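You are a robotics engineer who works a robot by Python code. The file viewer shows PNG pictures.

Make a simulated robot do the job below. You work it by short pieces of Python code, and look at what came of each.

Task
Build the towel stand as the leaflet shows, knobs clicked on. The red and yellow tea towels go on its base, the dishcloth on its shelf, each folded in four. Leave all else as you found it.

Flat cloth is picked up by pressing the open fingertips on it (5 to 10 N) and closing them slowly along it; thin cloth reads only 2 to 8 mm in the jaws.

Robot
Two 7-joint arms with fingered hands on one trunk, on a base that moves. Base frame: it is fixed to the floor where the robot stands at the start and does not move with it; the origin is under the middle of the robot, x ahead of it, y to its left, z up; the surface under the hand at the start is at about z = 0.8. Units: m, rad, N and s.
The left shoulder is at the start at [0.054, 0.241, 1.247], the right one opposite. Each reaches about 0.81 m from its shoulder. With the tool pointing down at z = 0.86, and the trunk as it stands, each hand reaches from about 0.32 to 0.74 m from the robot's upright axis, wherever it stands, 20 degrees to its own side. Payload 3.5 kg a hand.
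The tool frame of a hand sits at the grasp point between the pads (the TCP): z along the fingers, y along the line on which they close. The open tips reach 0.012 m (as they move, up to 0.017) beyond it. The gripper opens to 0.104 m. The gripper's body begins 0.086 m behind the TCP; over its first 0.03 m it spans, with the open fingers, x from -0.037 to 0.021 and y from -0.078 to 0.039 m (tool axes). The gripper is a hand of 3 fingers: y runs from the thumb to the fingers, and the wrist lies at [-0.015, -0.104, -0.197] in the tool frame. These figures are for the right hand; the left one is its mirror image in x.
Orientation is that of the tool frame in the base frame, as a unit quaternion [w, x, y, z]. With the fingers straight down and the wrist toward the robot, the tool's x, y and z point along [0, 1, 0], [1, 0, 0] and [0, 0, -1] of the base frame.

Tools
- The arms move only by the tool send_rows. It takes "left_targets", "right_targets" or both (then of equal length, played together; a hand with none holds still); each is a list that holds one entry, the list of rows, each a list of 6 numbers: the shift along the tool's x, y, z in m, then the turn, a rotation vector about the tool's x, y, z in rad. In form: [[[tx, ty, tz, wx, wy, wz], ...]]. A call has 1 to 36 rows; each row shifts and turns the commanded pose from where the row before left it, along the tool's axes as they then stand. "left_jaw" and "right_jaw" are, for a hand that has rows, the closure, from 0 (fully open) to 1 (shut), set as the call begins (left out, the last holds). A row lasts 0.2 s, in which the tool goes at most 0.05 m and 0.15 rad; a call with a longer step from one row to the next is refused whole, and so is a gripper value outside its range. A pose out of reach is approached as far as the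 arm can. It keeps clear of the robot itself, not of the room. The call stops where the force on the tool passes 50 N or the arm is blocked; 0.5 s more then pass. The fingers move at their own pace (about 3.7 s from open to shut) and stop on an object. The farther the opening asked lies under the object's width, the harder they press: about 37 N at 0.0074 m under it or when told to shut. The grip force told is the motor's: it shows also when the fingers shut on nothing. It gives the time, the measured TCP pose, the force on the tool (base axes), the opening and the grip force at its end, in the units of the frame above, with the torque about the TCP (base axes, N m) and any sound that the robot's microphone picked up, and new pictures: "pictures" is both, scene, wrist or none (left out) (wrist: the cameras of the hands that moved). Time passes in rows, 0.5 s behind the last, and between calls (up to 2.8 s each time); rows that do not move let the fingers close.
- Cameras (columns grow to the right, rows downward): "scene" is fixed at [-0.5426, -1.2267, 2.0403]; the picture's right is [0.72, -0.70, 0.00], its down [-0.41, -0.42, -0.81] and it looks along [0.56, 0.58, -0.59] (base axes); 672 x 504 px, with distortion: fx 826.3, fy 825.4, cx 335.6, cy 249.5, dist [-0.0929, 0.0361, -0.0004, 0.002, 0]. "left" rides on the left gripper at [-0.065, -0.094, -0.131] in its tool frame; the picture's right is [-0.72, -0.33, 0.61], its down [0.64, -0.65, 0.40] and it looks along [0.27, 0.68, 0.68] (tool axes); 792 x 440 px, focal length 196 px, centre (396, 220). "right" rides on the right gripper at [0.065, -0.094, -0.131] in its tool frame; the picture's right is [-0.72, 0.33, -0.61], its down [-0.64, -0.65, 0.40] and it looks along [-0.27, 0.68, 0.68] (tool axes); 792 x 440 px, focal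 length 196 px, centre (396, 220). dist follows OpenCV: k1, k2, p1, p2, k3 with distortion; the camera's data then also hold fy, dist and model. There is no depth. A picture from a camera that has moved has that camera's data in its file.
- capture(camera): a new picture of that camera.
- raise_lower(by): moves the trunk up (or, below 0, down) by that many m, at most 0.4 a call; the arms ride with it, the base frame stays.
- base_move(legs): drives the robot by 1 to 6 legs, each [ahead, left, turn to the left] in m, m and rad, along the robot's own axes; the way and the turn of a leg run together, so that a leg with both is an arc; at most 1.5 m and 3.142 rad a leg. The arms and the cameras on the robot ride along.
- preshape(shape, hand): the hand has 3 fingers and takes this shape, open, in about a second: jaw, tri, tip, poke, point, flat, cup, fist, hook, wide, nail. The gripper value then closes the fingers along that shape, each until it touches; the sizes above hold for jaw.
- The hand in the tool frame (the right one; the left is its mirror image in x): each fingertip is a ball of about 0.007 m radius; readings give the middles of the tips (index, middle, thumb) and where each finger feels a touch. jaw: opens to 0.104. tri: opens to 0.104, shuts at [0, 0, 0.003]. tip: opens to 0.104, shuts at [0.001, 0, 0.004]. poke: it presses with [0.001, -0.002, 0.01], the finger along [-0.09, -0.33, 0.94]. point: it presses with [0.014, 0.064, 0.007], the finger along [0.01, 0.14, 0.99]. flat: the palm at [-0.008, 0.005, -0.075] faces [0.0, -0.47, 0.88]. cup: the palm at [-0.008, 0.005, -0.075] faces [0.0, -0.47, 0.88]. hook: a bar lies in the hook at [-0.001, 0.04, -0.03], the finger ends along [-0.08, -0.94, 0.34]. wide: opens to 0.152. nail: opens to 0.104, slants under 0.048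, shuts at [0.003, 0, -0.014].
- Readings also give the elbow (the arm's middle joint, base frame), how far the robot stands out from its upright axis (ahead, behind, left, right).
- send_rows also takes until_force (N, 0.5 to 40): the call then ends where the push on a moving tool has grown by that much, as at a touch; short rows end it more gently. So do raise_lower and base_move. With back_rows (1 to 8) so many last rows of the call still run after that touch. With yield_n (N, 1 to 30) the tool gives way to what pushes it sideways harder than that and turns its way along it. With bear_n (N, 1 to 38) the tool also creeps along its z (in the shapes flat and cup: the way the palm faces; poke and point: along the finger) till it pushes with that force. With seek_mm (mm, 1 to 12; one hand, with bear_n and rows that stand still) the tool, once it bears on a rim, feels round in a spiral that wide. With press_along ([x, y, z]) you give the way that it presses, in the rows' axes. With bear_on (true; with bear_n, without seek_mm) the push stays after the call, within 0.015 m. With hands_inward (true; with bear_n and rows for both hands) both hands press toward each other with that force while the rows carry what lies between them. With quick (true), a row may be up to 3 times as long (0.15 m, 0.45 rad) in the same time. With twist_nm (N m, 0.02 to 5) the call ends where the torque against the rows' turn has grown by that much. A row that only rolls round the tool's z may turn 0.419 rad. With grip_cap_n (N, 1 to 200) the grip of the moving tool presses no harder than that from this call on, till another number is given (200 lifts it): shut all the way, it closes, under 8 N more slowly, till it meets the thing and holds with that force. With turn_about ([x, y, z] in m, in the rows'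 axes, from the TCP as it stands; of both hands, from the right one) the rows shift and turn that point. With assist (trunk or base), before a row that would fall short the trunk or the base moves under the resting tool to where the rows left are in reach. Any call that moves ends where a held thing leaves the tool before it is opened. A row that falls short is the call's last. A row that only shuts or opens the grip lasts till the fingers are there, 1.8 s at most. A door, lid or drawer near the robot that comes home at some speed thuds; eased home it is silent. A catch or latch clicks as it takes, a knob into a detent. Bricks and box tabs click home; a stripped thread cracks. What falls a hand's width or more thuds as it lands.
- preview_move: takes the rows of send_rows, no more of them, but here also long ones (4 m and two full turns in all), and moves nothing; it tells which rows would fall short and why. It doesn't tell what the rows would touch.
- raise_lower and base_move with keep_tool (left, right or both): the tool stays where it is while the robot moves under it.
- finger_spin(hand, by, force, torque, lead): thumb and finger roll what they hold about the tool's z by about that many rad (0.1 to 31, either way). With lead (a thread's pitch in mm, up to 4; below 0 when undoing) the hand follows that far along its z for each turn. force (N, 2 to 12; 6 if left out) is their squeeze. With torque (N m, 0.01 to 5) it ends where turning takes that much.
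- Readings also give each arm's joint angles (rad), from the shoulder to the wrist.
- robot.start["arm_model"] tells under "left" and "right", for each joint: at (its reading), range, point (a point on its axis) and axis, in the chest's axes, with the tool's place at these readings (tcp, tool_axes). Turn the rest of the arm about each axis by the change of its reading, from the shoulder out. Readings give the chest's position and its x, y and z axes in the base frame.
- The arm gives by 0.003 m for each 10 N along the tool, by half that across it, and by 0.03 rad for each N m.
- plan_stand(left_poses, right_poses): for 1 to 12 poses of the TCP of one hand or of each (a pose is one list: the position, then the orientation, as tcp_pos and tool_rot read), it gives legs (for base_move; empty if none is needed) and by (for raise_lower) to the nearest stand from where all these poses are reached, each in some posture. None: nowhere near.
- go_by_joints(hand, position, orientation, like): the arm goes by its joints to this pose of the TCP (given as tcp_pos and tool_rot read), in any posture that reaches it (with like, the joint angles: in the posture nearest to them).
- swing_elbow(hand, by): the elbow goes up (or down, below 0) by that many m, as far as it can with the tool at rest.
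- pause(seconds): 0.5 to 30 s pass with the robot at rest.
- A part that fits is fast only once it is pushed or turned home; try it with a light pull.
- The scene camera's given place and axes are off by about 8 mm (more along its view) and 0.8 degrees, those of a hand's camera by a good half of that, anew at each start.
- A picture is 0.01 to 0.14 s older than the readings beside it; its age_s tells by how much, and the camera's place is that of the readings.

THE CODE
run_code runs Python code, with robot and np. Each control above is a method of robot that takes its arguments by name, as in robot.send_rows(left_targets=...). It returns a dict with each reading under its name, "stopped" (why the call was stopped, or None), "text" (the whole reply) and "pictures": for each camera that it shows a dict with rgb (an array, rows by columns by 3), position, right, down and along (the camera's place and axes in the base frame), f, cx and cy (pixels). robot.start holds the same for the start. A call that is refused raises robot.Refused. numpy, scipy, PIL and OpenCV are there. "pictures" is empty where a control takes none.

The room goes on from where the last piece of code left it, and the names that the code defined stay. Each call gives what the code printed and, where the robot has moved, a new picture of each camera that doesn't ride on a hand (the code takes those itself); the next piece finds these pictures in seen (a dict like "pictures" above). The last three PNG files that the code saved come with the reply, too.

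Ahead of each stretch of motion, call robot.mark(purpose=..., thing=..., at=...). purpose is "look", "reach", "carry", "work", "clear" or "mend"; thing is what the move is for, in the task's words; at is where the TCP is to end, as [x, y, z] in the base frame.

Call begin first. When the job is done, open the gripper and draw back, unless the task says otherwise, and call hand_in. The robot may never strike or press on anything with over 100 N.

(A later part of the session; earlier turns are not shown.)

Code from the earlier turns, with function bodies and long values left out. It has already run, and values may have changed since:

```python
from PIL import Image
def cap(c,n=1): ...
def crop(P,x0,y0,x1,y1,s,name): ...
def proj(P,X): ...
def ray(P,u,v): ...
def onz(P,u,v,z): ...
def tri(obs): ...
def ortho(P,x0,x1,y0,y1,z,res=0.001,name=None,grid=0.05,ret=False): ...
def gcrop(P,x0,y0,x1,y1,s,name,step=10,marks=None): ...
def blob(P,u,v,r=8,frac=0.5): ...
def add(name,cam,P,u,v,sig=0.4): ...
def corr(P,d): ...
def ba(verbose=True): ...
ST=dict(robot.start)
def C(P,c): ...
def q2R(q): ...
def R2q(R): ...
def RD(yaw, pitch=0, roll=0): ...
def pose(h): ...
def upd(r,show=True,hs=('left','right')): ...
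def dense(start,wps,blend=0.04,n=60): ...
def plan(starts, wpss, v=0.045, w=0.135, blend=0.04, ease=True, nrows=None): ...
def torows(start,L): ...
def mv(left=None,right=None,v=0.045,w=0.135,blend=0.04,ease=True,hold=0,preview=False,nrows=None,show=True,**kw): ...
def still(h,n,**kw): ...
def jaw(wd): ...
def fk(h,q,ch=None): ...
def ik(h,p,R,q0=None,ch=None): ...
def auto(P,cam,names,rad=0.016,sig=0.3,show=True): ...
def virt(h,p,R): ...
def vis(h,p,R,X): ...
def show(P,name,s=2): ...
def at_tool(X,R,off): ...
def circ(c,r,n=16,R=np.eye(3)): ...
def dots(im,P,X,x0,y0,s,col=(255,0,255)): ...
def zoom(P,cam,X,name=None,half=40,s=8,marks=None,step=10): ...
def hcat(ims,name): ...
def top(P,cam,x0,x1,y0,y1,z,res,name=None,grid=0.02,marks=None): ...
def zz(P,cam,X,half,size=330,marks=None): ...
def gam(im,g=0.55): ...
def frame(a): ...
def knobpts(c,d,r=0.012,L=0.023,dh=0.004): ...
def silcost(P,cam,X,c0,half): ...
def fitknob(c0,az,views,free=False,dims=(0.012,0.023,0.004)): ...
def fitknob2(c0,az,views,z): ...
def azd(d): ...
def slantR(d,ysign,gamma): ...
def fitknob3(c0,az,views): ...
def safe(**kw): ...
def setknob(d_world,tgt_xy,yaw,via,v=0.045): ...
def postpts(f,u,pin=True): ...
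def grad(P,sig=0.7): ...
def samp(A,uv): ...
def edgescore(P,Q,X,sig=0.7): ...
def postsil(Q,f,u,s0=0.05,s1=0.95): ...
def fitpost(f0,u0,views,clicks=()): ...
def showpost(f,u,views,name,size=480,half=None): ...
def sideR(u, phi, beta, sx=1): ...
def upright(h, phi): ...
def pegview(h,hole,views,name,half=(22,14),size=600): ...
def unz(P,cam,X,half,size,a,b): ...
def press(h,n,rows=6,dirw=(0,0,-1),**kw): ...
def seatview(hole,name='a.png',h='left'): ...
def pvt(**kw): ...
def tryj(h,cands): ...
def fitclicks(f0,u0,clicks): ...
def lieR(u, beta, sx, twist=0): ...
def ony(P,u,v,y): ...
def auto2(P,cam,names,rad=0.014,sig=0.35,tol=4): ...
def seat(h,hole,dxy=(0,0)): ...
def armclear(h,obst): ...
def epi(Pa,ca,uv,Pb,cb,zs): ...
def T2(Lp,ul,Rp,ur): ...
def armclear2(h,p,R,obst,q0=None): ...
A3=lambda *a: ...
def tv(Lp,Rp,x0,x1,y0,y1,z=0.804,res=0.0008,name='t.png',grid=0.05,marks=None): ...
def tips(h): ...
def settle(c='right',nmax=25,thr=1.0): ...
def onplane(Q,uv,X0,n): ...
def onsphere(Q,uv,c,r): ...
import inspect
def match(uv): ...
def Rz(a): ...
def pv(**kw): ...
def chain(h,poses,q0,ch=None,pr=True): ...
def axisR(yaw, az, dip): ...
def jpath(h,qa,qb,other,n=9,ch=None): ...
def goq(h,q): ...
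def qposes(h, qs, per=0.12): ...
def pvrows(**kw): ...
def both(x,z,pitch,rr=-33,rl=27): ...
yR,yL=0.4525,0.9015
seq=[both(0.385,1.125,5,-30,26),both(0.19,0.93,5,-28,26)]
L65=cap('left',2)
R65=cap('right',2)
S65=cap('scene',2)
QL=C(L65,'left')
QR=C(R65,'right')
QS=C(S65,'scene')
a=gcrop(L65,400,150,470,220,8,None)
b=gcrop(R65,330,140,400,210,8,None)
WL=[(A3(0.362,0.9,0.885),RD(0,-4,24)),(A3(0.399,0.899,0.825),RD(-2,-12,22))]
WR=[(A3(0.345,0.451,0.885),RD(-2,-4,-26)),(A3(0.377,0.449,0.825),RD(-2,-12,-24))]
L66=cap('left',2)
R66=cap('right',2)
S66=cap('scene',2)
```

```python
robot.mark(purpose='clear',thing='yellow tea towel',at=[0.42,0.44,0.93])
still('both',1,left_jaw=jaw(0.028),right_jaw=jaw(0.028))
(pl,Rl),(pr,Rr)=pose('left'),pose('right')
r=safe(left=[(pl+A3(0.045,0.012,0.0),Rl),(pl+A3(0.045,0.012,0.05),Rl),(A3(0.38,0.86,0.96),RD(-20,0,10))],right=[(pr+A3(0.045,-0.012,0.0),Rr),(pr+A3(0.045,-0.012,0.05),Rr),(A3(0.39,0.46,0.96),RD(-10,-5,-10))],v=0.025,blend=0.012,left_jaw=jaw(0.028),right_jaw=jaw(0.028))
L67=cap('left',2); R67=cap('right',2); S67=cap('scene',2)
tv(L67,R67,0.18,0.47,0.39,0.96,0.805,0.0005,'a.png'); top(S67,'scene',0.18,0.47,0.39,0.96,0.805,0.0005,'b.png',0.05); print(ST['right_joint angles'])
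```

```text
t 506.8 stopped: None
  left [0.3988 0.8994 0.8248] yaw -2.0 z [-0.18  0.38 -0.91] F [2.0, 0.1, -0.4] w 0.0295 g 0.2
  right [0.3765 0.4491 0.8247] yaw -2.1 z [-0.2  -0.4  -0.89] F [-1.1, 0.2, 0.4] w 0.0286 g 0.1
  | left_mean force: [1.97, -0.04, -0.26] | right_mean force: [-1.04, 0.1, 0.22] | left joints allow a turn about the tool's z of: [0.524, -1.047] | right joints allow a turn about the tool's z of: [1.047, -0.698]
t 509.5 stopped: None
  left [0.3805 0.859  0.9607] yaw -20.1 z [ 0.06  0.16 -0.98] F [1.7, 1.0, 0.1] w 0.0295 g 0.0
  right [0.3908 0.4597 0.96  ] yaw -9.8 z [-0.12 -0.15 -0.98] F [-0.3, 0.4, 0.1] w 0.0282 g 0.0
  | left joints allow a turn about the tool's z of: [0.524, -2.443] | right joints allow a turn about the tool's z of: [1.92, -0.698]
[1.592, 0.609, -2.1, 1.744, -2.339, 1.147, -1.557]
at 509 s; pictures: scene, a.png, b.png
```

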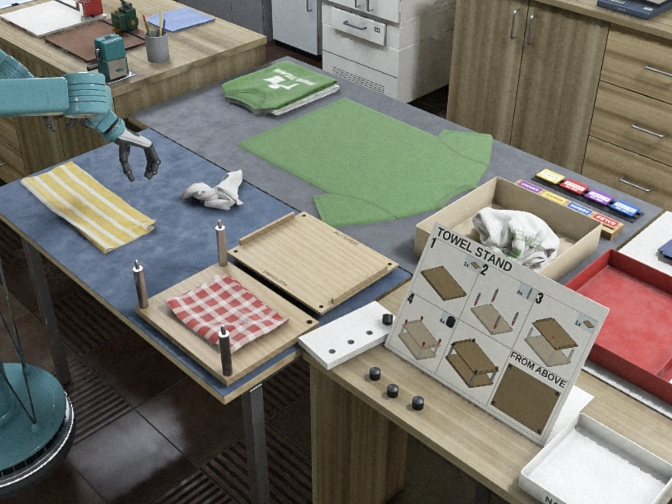

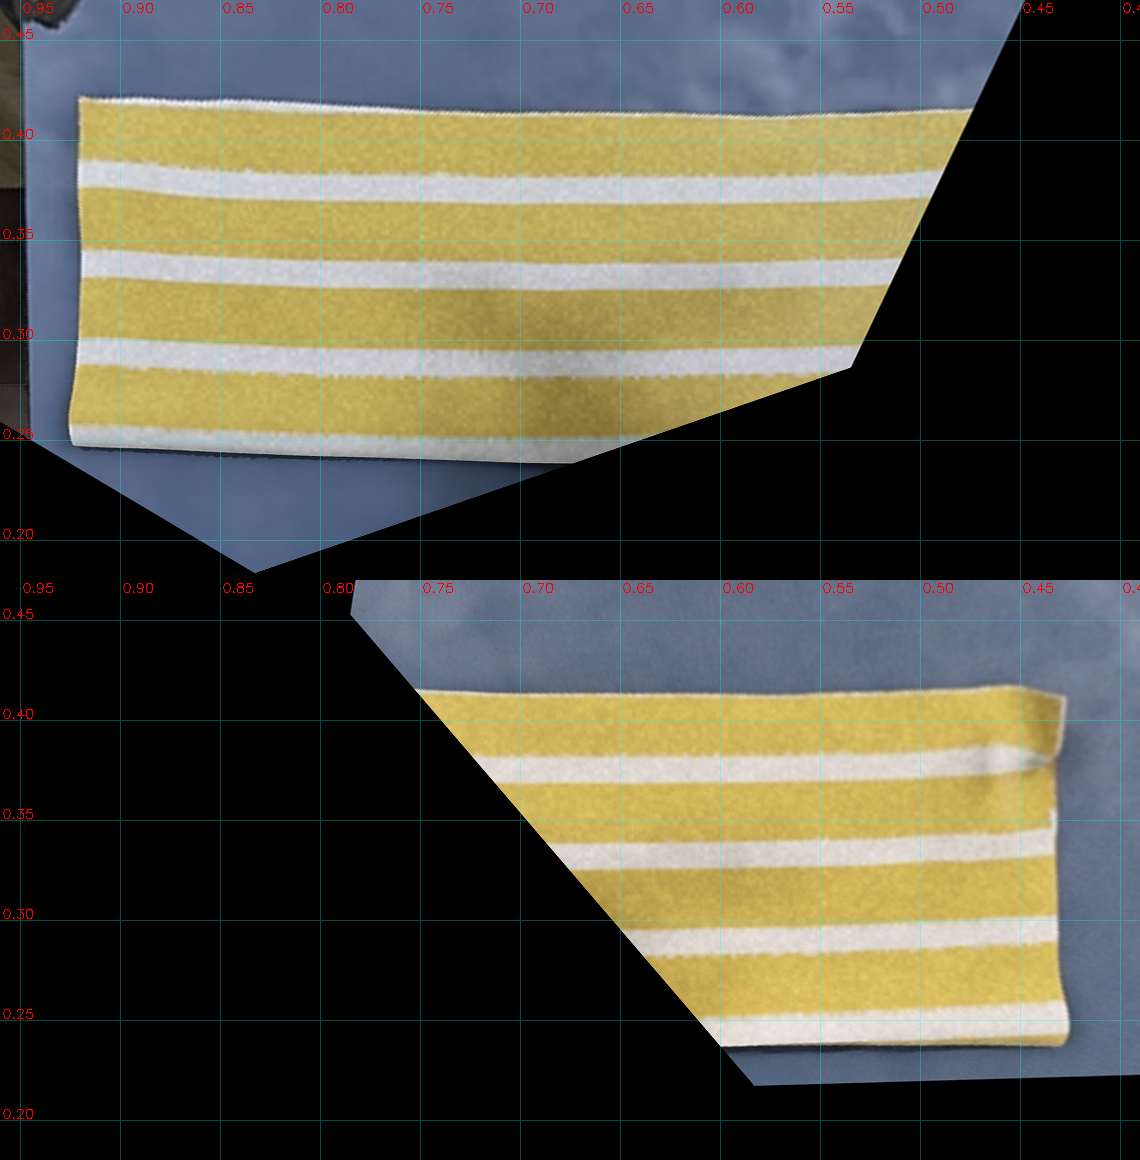

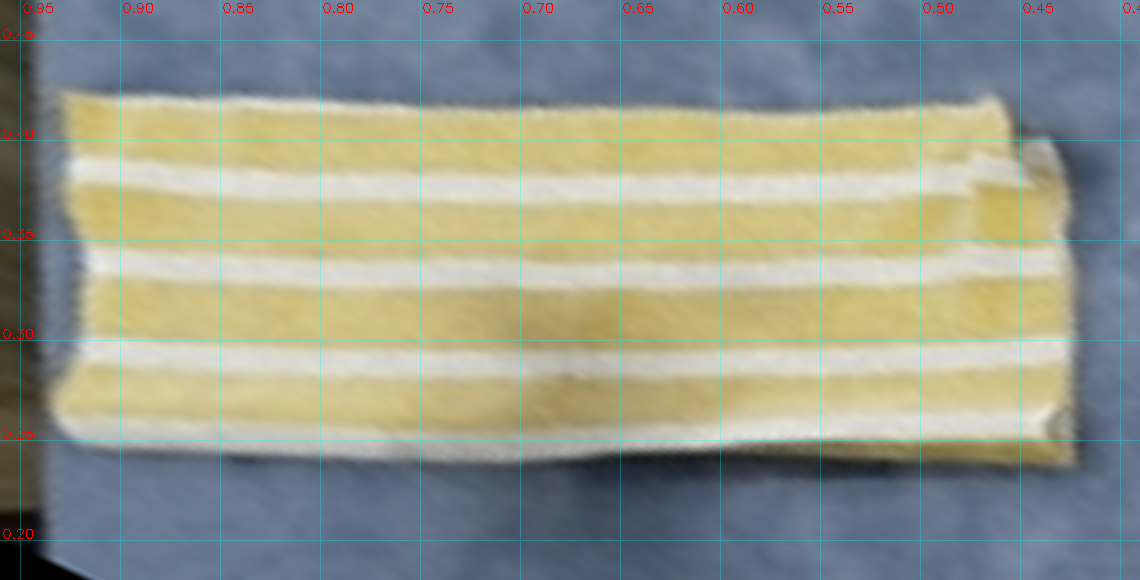

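```python
GL=A3(0.263,0.675,0.819); GR=A3(0.387,0.675,0.819)
RpL=RD(-89,3,0); RpR=RD(91,3,0)
for tgt,Rt in [((0.387,0.60,1.02),RD(91,15,-10)),((0.40,0.56,1.04),RD(70,25,0)),((0.42,0.55,1.05),RD(60,35,0))]:
    q=chain('right',[(tgt,Rt)],[1.5,0.5,-1.7,1.4,1.5,-1.0,0.0])[0]
    jpath('right',ST['right_joint angles'],q,pose('left')[0],7)
```

```text
[0.387 0.6   1.02 ] [ 1.11  0.67 -1.28  1.5   1.88 -0.82 -1.15] 0.0 0.0 elbow [0.16 0.27 1.21] forearm down 6
0.00 [0.39 0.46 0.96] dist 0.399 axis az -22 dip 67 x [ 0.15  0.97 -0.17]
0.17 [0.312 0.597 0.97 ] dist 0.271 axis az 94 dip 64 x [0.53 0.79 0.3 ]
0.33 [0.338 0.698 1.074] dist 0.202 axis az 88 dip 27 x [0.94 0.19 0.29]
0.50 [0.444 0.69  1.152] dist 0.263 axis az 62 dip 7 x [ 0.87 -0.41 -0.26]
0.67 [0.523 0.615 1.123] dist 0.326 axis az 38 dip 15 x [ 0.22 -0.54 -0.81]
0.83 [0.495 0.572 1.037] dist 0.318 axis az 38 dip 41 x [-0.58 -0.23 -0.79]
1.00 [0.387 0.6   1.02 ] dist 0.266 axis az 84 dip 47 x [-0.99  0.03 -0.17]
[0.4  0.56 1.04] [ 0.97  0.81 -1.13  1.56  1.97 -0.68 -0.99] 0.0 0.0 elbow [0.12 0.24 1.2 ] forearm down 6
0.00 [0.39 0.46 0.96] dist 0.399 axis az -22 dip 67 x [ 0.15  0.97 -0.17]
0.17 [0.306 0.594 0.97 ] dist 0.275 axis az 96 dip 63 x [0.58 0.77 0.28]
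0.33 [0.332 0.687 1.076] dist 0.213 axis az 89 dip 25 x [0.97 0.14 0.19]
0.50 [0.439 0.668 1.153] dist 0.278 axis az 62 dip 5 x [ 0.81 -0.39 -0.43]
0.67 [0.515 0.583 1.124] dist 0.348 axis az 38 dip 13 x [ 0.1  -0.36 -0.93]
0.83 [0.49  0.536 1.045] dist 0.351 axis az 39 dip 36 x [-0.66  0.08 -0.75]
1.00 [0.4  0.56 1.04] dist 0.310 axis az 75 dip 37 x [-0.94  0.34 -0.  ]
[0.42 0.55 1.05] [ 0.76  0.81 -0.91  1.59  1.98 -0.53 -1.03] 0.0 0.0 elbow [0.09 0.23 1.17] forearm down 4
0.00 [0.39 0.46 0.96] dist 0.399 axis az -22 dip 67 x [ 0.15  0.97 -0.17]
0.17 [0.297 0.599 0.968] dist 0.273 axis az 100 dip 62 x [0.58 0.77 0.27]
0.33 [0.314 0.696 1.078] dist 0.212 axis az 92 dip 23 x [0.97 0.17 0.15]
0.50 [0.418 0.678 1.161] dist 0.273 axis az 66 dip 1 x [ 0.83 -0.3  -0.48]
0.67 [0.501 0.592 1.137] dist 0.342 axis az 41 dip 7 x [ 0.13 -0.22 -0.97]
0.83 [0.491 0.54  1.06 ] dist 0.352 axis az 39 dip 26 x [-0.59  0.25 -0.77]
1.00 [0.42 0.55 1.05] dist 0.324 axis az 64 dip 27 x [-0.87  0.5  -0.  ]
at 509 s; pictures: none, as the robot has not moved
```

```python
robot.mark(purpose='reach',thing='yellow tea towel (second fold)',at=GR.tolist())
ok=tryj('right',[((0.387,0.62,1.02),RD(91,10,-5),[1.2,0.6,-1.4,1.4,1.8,-0.9,-1.0]),((0.387,0.60,1.02),RD(91,15,-10),[1.11,0.67,-1.28,1.5,1.88,-0.82,-1.15]),((0.40,0.60,1.05),RD(70,25,0),[0.97,0.81,-1.13,1.56,1.97,-0.68,-0.99])])
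print(ok)
```

```text
[ 1.2   0.57 -1.36  1.41  1.85 -0.9  -1.03] 0.0 path x max 0.540 z min 0.952 y 0.460..0.716
t 514.8 stopped: None
  right [0.3871 0.6199 1.0201] yaw 91.1 z [ 0.08  0.18 -0.98] F [-0.1, 0.9, 0.0] w 0.0282 g 0.1
[1.176, 0.56, -1.321, 1.408, 1.831, -0.92, -1.033]
True
at 515 s; pictures: scene
```

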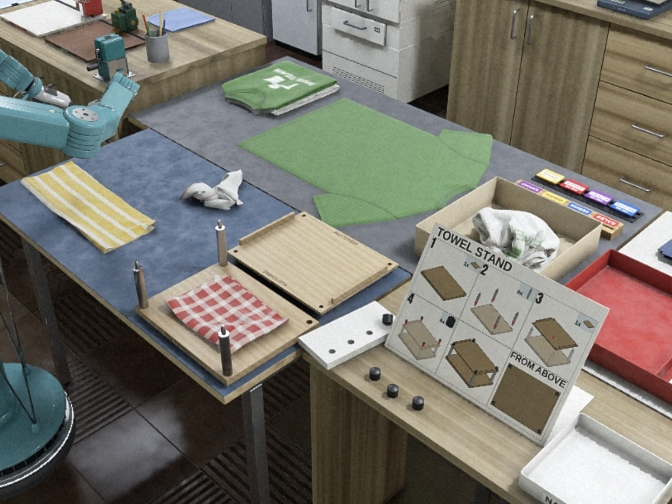

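```python
robot.mark(purpose='reach',thing='yellow tea towel (second fold)',at=GR.tolist())
upd(robot.raise_lower(by=-0.08))
r=safe(left=[(A3(0.275,0.72,0.885),RD(-70,3,0)),(GL+A3(0,0,0.03),RpL),(GL,RpL)],right=[(A3(0.387,0.655,0.90),RD(91,5,0)),(GR+A3(0,0,0.03),RpR),(GR,RpR)],v=0.035,blend=0.015,left_jaw=jaw(0.038),right_jaw=jaw(0.038),grip_cap_n=28)
L68=cap('left',2); R68=cap('right',2)
Image.fromarray(np.vstack([L68['rgb'],R68['rgb']])).resize((1188,1320)).save('a.png'); print(tips('left'),tips('right'))
```

```text
t 516.4 stopped: None
  left [0.3807 0.86   0.8814] yaw -20.1 z [ 0.05  0.16 -0.99] F [1.5, 0.1, -0.2] w 0.0295 g 0.1
  right [0.387  0.6197 0.9409] yaw 91.1 z [ 0.08  0.18 -0.98] F [-0.5, 1.0, 0.3] w 0.0282 g 0.1
t 519.1 stopped: None
  left [0.2633 0.6742 0.8173] yaw -89.0 z [ 0.   -0.05 -1.  ] F [0.5, 0.7, -0.7] w 0.0381 g 0.1
  right [0.3866 0.675  0.8175] yaw 91.0 z [ 0.    0.05 -1.  ] F [-0.9, 0.5, 0.4] w 0.0365 g 0.0
  | left joints allow a turn about the tool's z of: [2.618, -2.269] | right joints allow a turn about the tool's z of: [1.396, -0.524]
[array([0.2580632 , 0.64833356, 0.81473813]), array([0.27446972, 0.64810851, 0.81435698]), array([0.2623159 , 0.70098908, 0.81280148])] [array([0.37953671, 0.70116046, 0.81464511]), array([0.3971311 , 0.70154476, 0.81529289]), array([0.38628063, 0.64877113, 0.81333053])]
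at 519 s; pictures: scene, a.png
```

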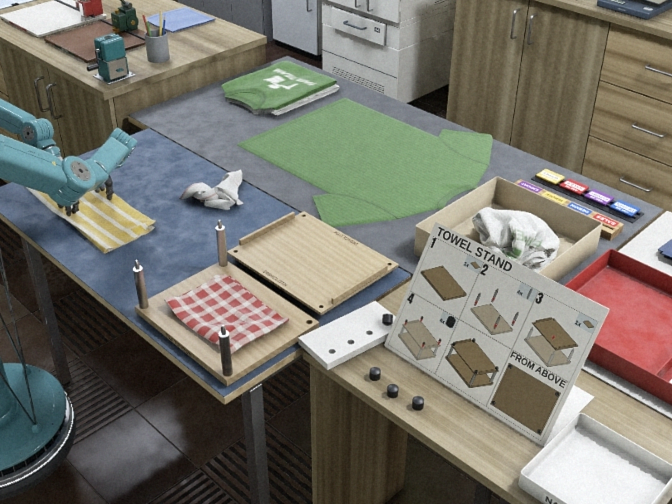

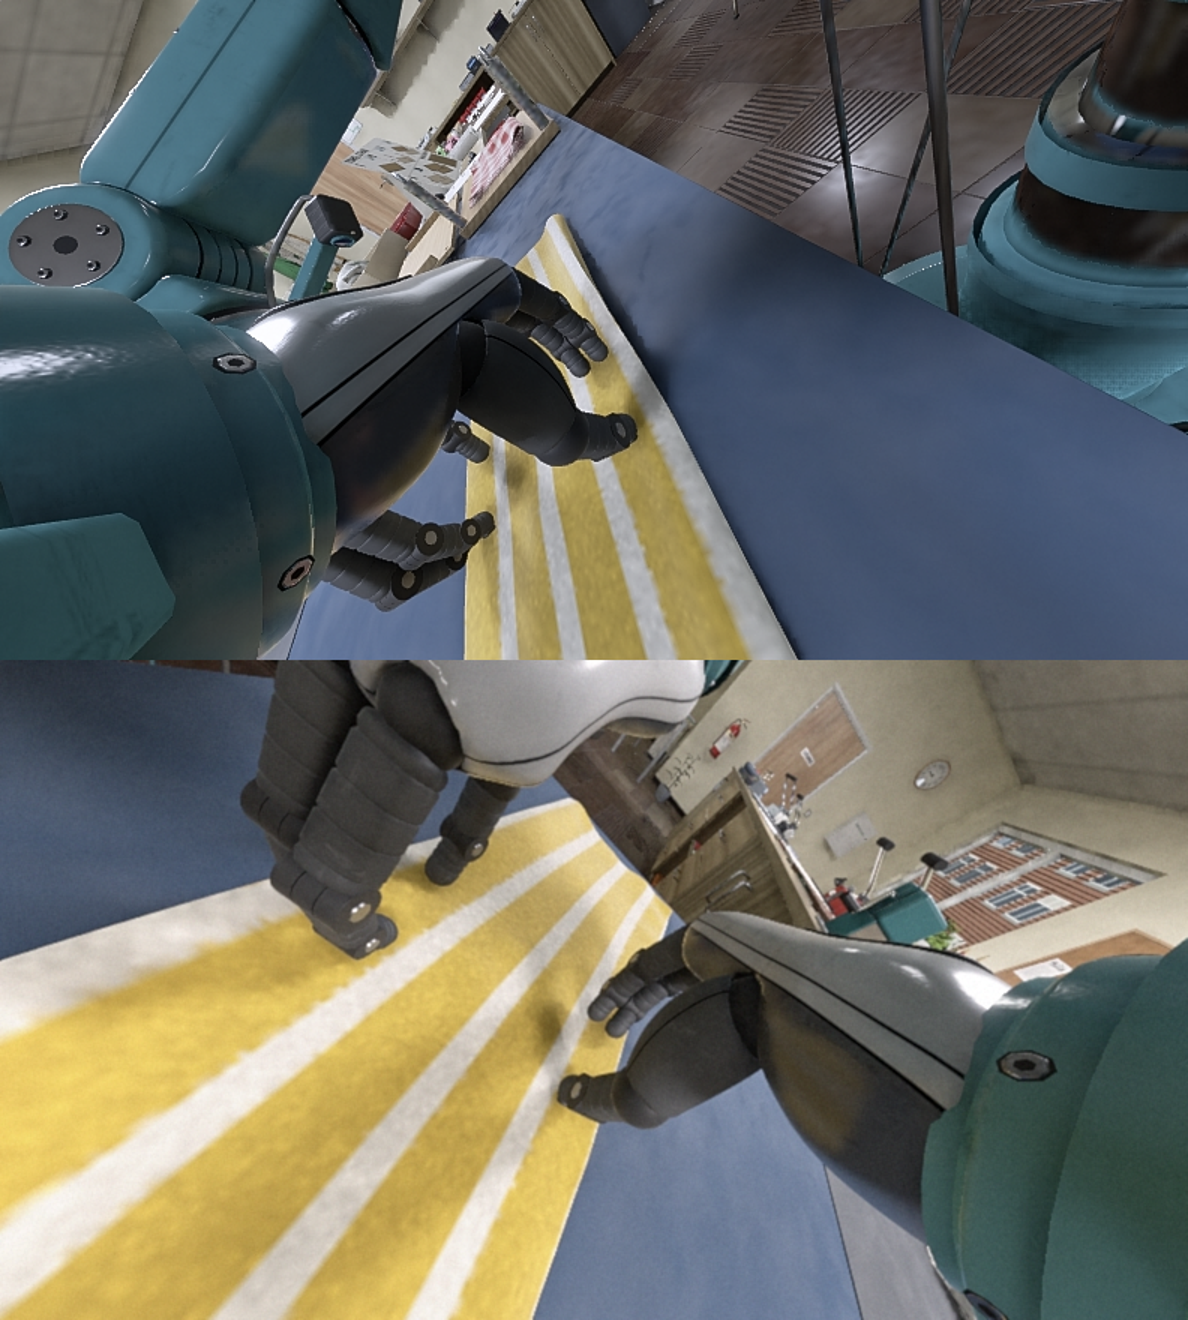

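```python
robot.mark(purpose='work',thing='yellow tea towel (second fold)',at=GR.tolist())
still('both',4,bear_n=8)
still('both',7,bear_n=8,left_jaw=1.0,right_jaw=1.0)
print(ST['left_fingertips'],ST['right_fingertips'])
L69=cap('left',2); R69=cap('right',2)
Image.fromarray(np.vstack([L69['rgb'],R69['rgb']])).resize((1188,1320)).save('a.png')
```

```text
t 520.4 stopped: None
  left [0.2636 0.6731 0.8138] yaw -88.7 z [ 0.   -0.05 -1.  ] F [0.7, 2.2, 10.0] w 0.0378 g 0.0
  right [0.387  0.6761 0.8144] yaw 91.0 z [ 0.    0.05 -1.  ] F [-0.5, -1.4, 8.1] w 0.0376 g 0.1
  | left_mean force: [0.78, 1.76, 5.97] | right_mean force: [-0.89, -1.08, 5.81] | left joints allow a turn about the tool's z of: [2.618, -2.269] | right joints allow a turn about the tool's z of: [1.396, -0.524]
t 523.8 stopped: None
  left [0.2648 0.6732 0.8126] yaw -88.9 z [ 0.   -0.06 -1.  ] F [3.4, 1.7, 7.3] w 0.0 g 27.8
  right [0.3861 0.6781 0.8151] yaw 91.1 z [ 0.    0.06 -1.  ] F [-3.0, 0.4, 8.0] w 0.0 g 28.2
  | left_mean force: [3.71, 1.93, 7.16] | right_mean force: [-3.07, 0.52, 8.6] | left joints allow a turn about the tool's z of: [2.618, -2.269] | right joints allow a turn about the tool's z of: [1.396, -0.524]
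[[-0.0072, 0.0021, 0.0039], [0.0116, 0.0019, 0.0031], [0.0013, -0.0078, 0.0032]] [[0.0047, 0.0062, 0.0035], [-0.0092, 0.0024, 0.0043], [0.0004, -0.0093, 0.0031]]
at 524 s; pictures: scene, a.png
```

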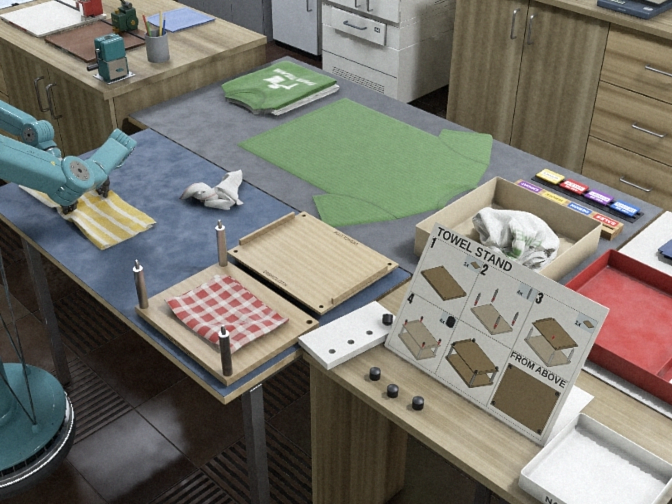

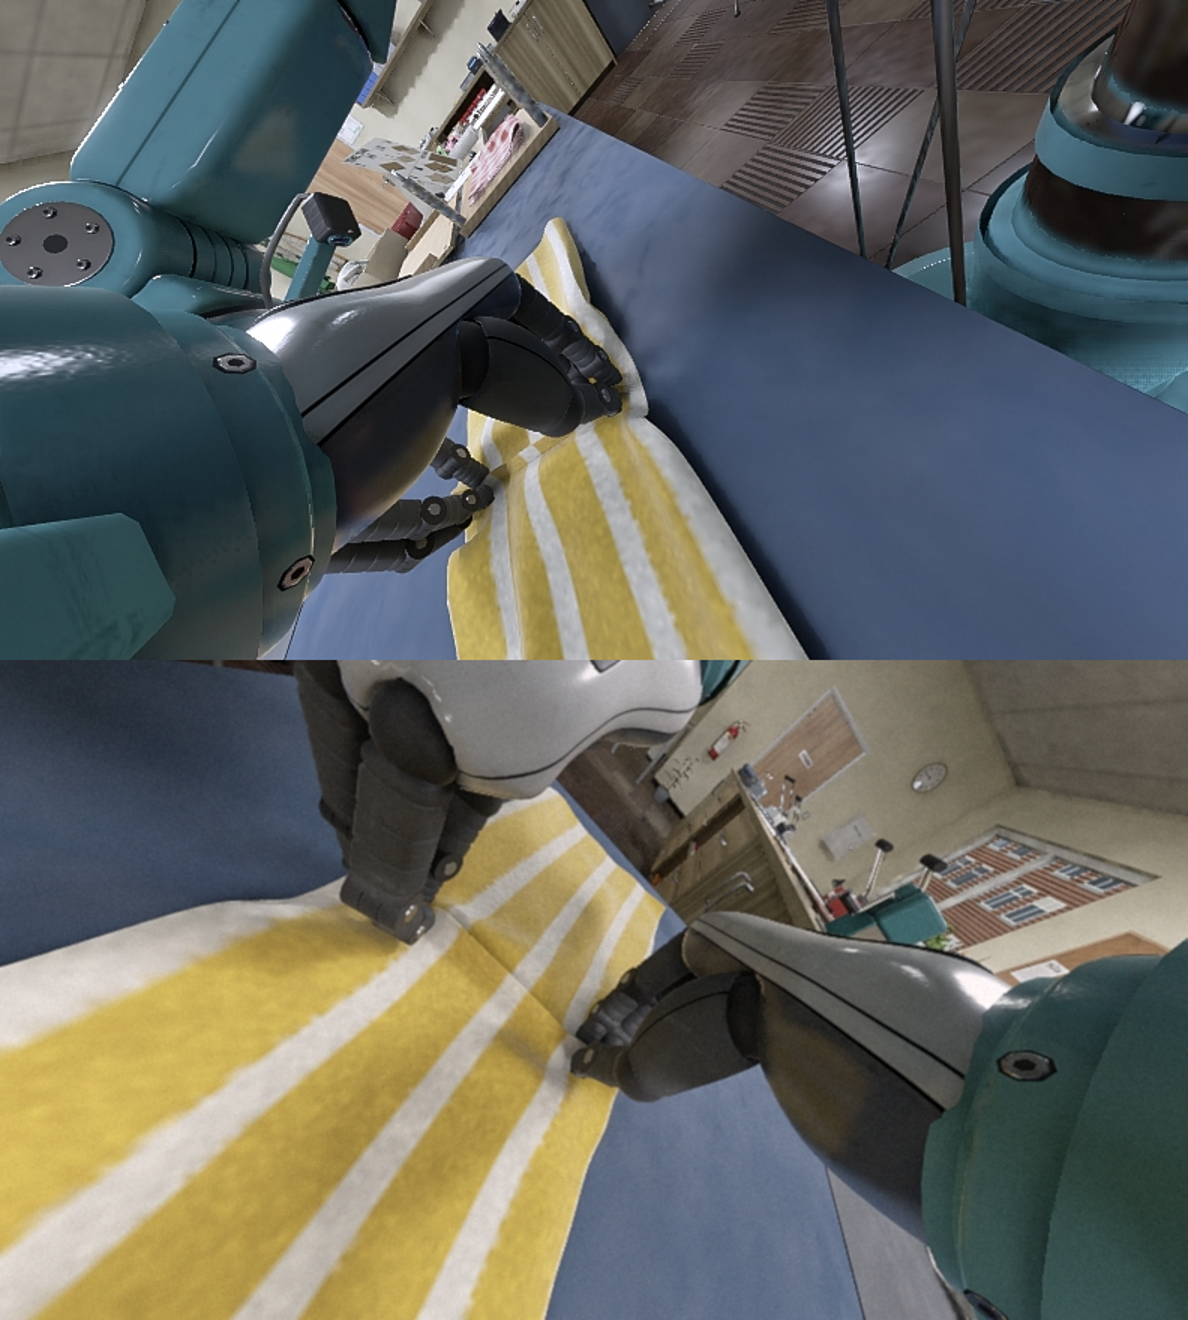

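```python
robot.mark(purpose='carry',thing='yellow tea towel',at=[0.361,0.675,1.21])
r=safe(left=[(A3(0.2645,0.675,0.865),RpL)],right=[(A3(0.3855,0.676,0.865),RpR)],v=0.015)
print(ST['left_fingertips'],ST['right_fingertips'])
L70=cap('left',2); R70=cap('right',2); S70=cap('scene',2)
Image.fromarray(np.vstack([L70['rgb'],R70['rgb']])).resize((1188,1320)).save('a.png'); gcrop(S70,0,100,200,280,4,'c.png',20)
```

```text
t 525.2 stopped: None
  left [0.2646 0.6757 0.8604] yaw -88.9 z [ 0.   -0.05 -1.  ] F [3.6, 0.4, -1.8] w 0.0 g 27.3
  right [0.385  0.6742 0.8606] yaw 90.6 z [-0.01  0.05 -1.  ] F [-3.0, 1.0, -0.2] w 0.0 g 27.6
  | left joints allow a turn about the tool's z of: [2.618, -2.094] | right joints allow a turn about the tool's z of: [1.396, -0.698]
[[-0.0072, 0.0021, 0.0039], [0.0116, 0.0019, 0.0031], [0.0013, -0.0078, 0.0032]] [[0.0047, 0.0062, 0.0035], [-0.0092, 0.0024, 0.0043], [0.0004, -0.0093, 0.0031]]
at 525 s; pictures: scene, a.png, c.png
```

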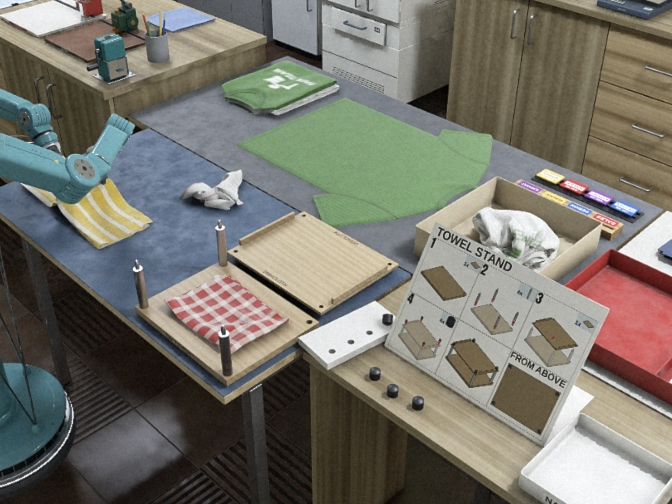

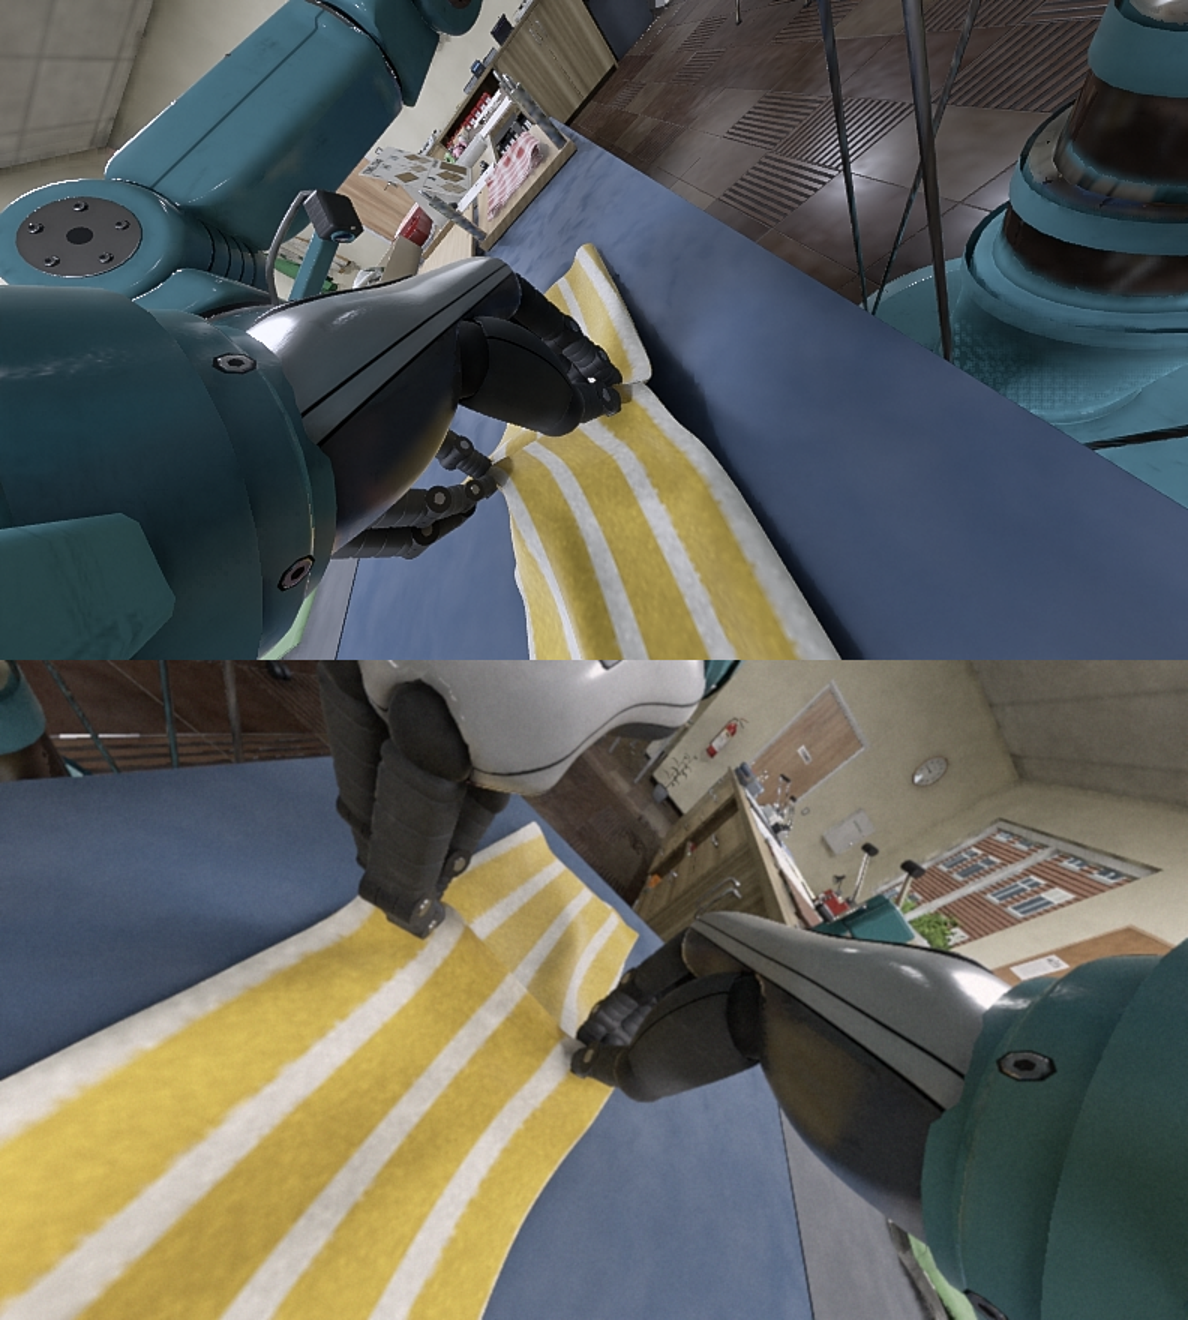

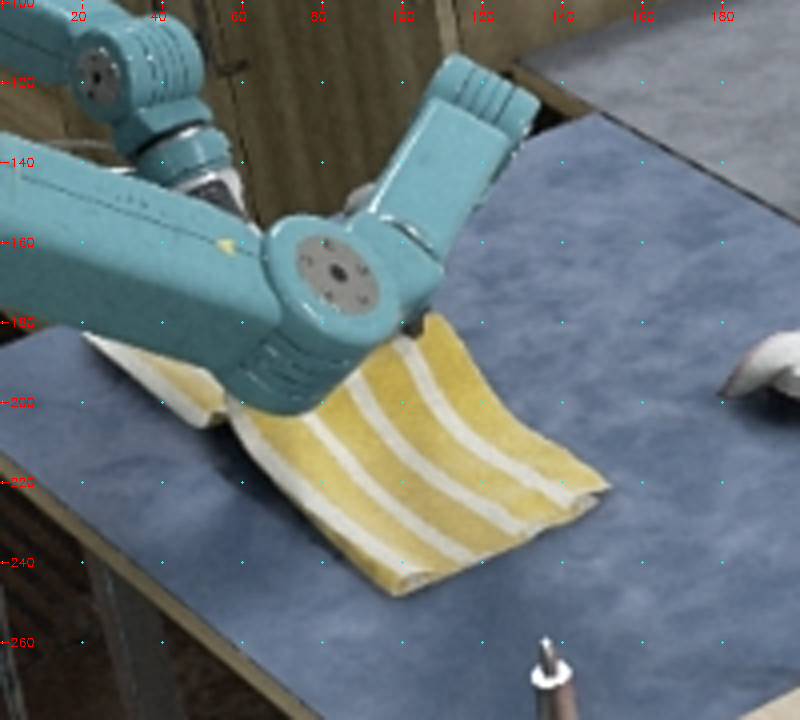

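```python
r=safe(left=[(A3(0.262,0.675,1.06),RD(-89,6,0)),(A3(0.2425,0.70,1.21),RD(-89,12,0))],right=[(A3(0.3805,0.675,1.06),RD(91,6,0)),(A3(0.361,0.70,1.21),RD(91,12,0))],v=0.03)
settle('right',20); L71=cap('left',2); R71=cap('right',2); S71=cap('scene',2)
Image.fromarray(np.vstack([L71['rgb'],R71['rgb']])).resize((1188,1320)).save('a.png'); gcrop(S71,0,0,200,220,4,'c.png',20); print(ST['robot x, y, heading'],ST['chest position'])
```

```text
t 528.6 stopped: None
  left [0.2425 0.6995 1.2097] yaw -89.2 z [-0.   -0.2  -0.98] F [1.2, 0.9, -2.1] w 0.0 g 27.9
  right [0.3601 0.6988 1.21  ] yaw 91.0 z [-0.    0.2  -0.98] F [-0.9, 1.0, -0.7] w 0.0 g 28.1
  | left joints allow a turn about the tool's z of: [2.967, -3.665] | right joints allow a turn about the tool's z of: [3.491, -1.047]
settled after 4 t None 0
[-0.1093, 0.6696, 0.0] [-0.0735, 0.6772, 1.2535]
at 530 s; pictures: scene, a.png, c.png
```

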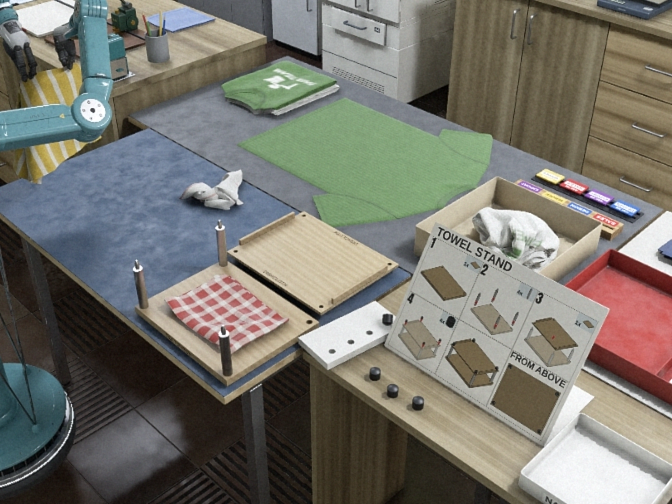

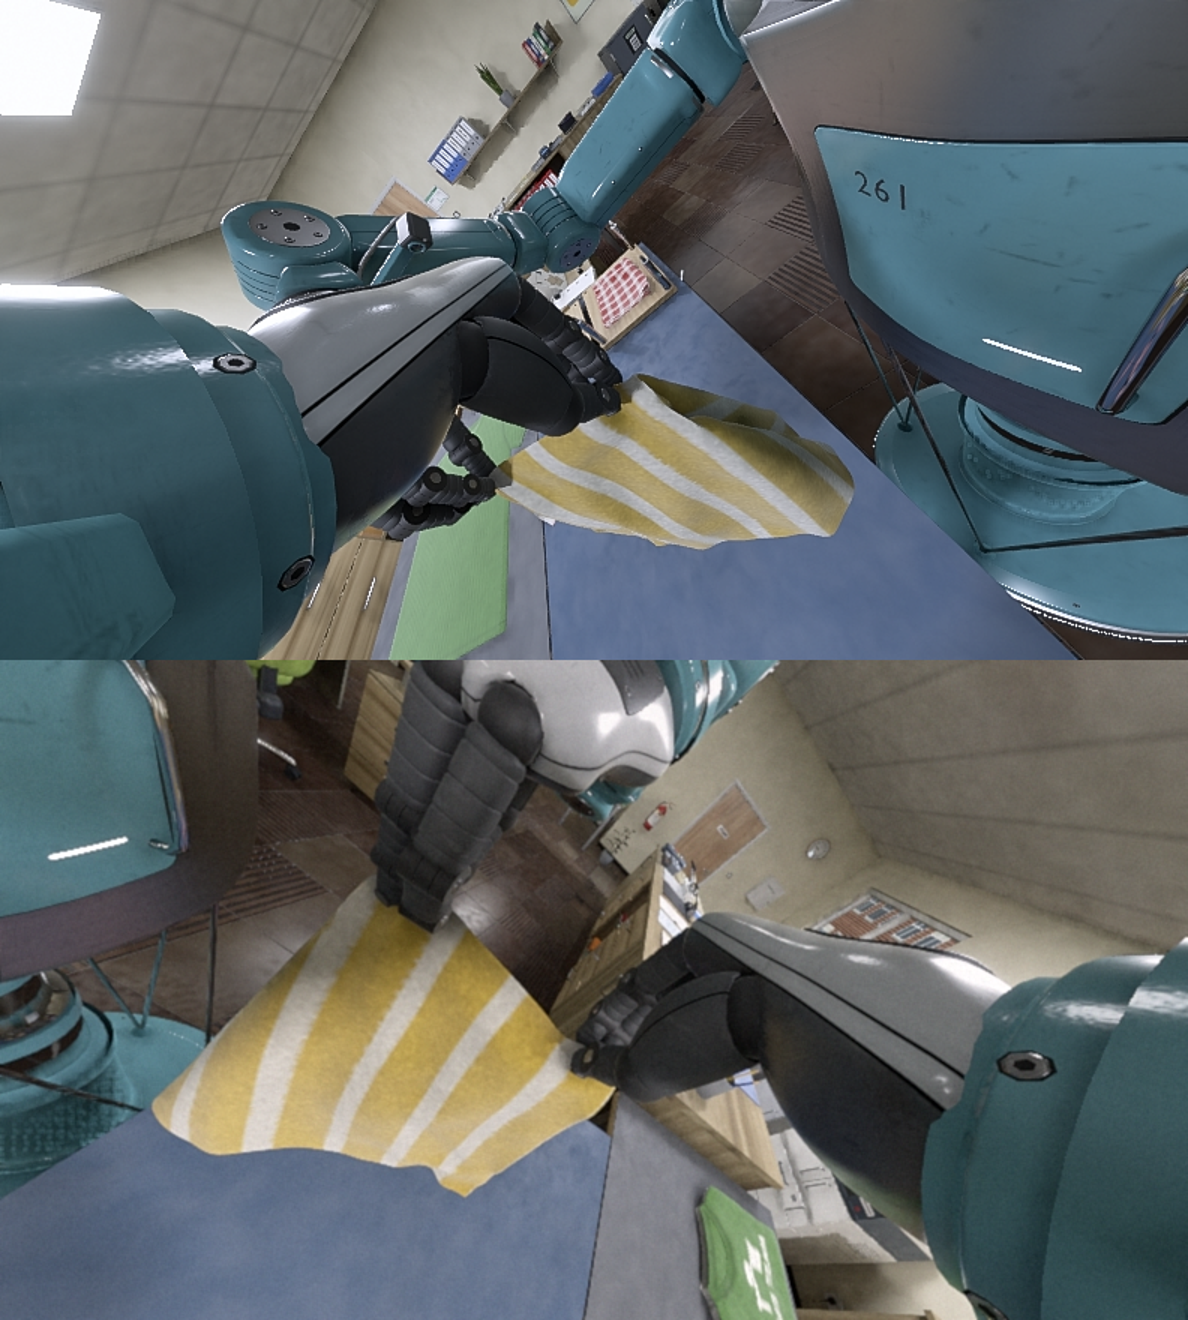

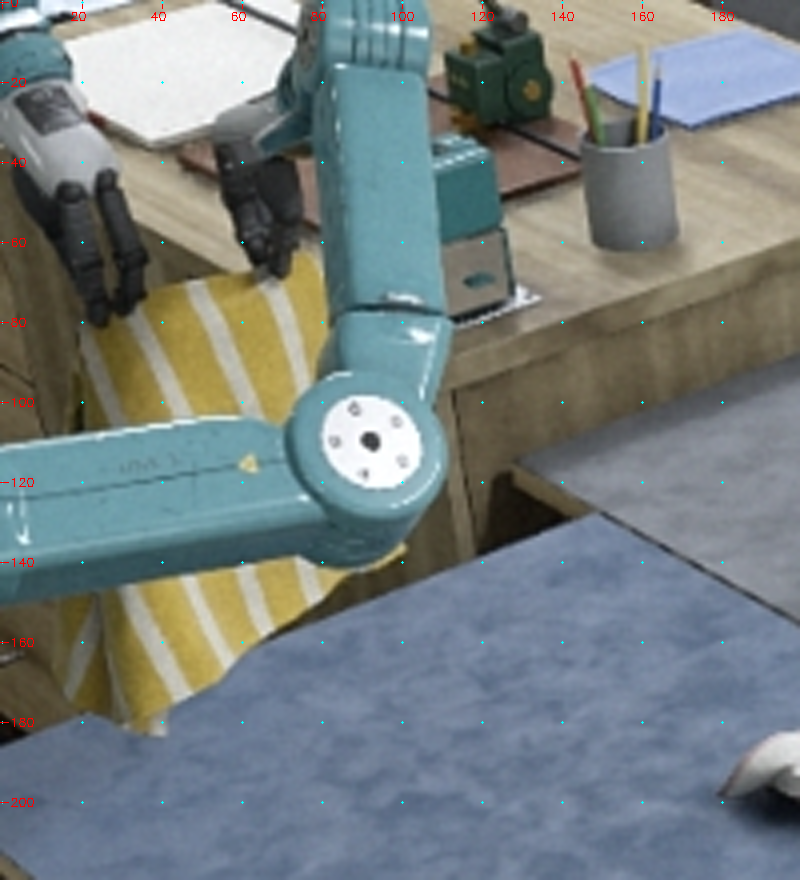

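```python
L71=cap('left',4); R71=cap('right',4); S71=cap('scene',4)
gcrop(L71,310,220,590,390,5,'a.png',20); gcrop(R71,80,120,430,380,4,'b.png',20); gcrop(S71,0,50,120,200,7,'c.png',10)
```

```text
at 530 s; pictures: a.png, b.png, c.png
```

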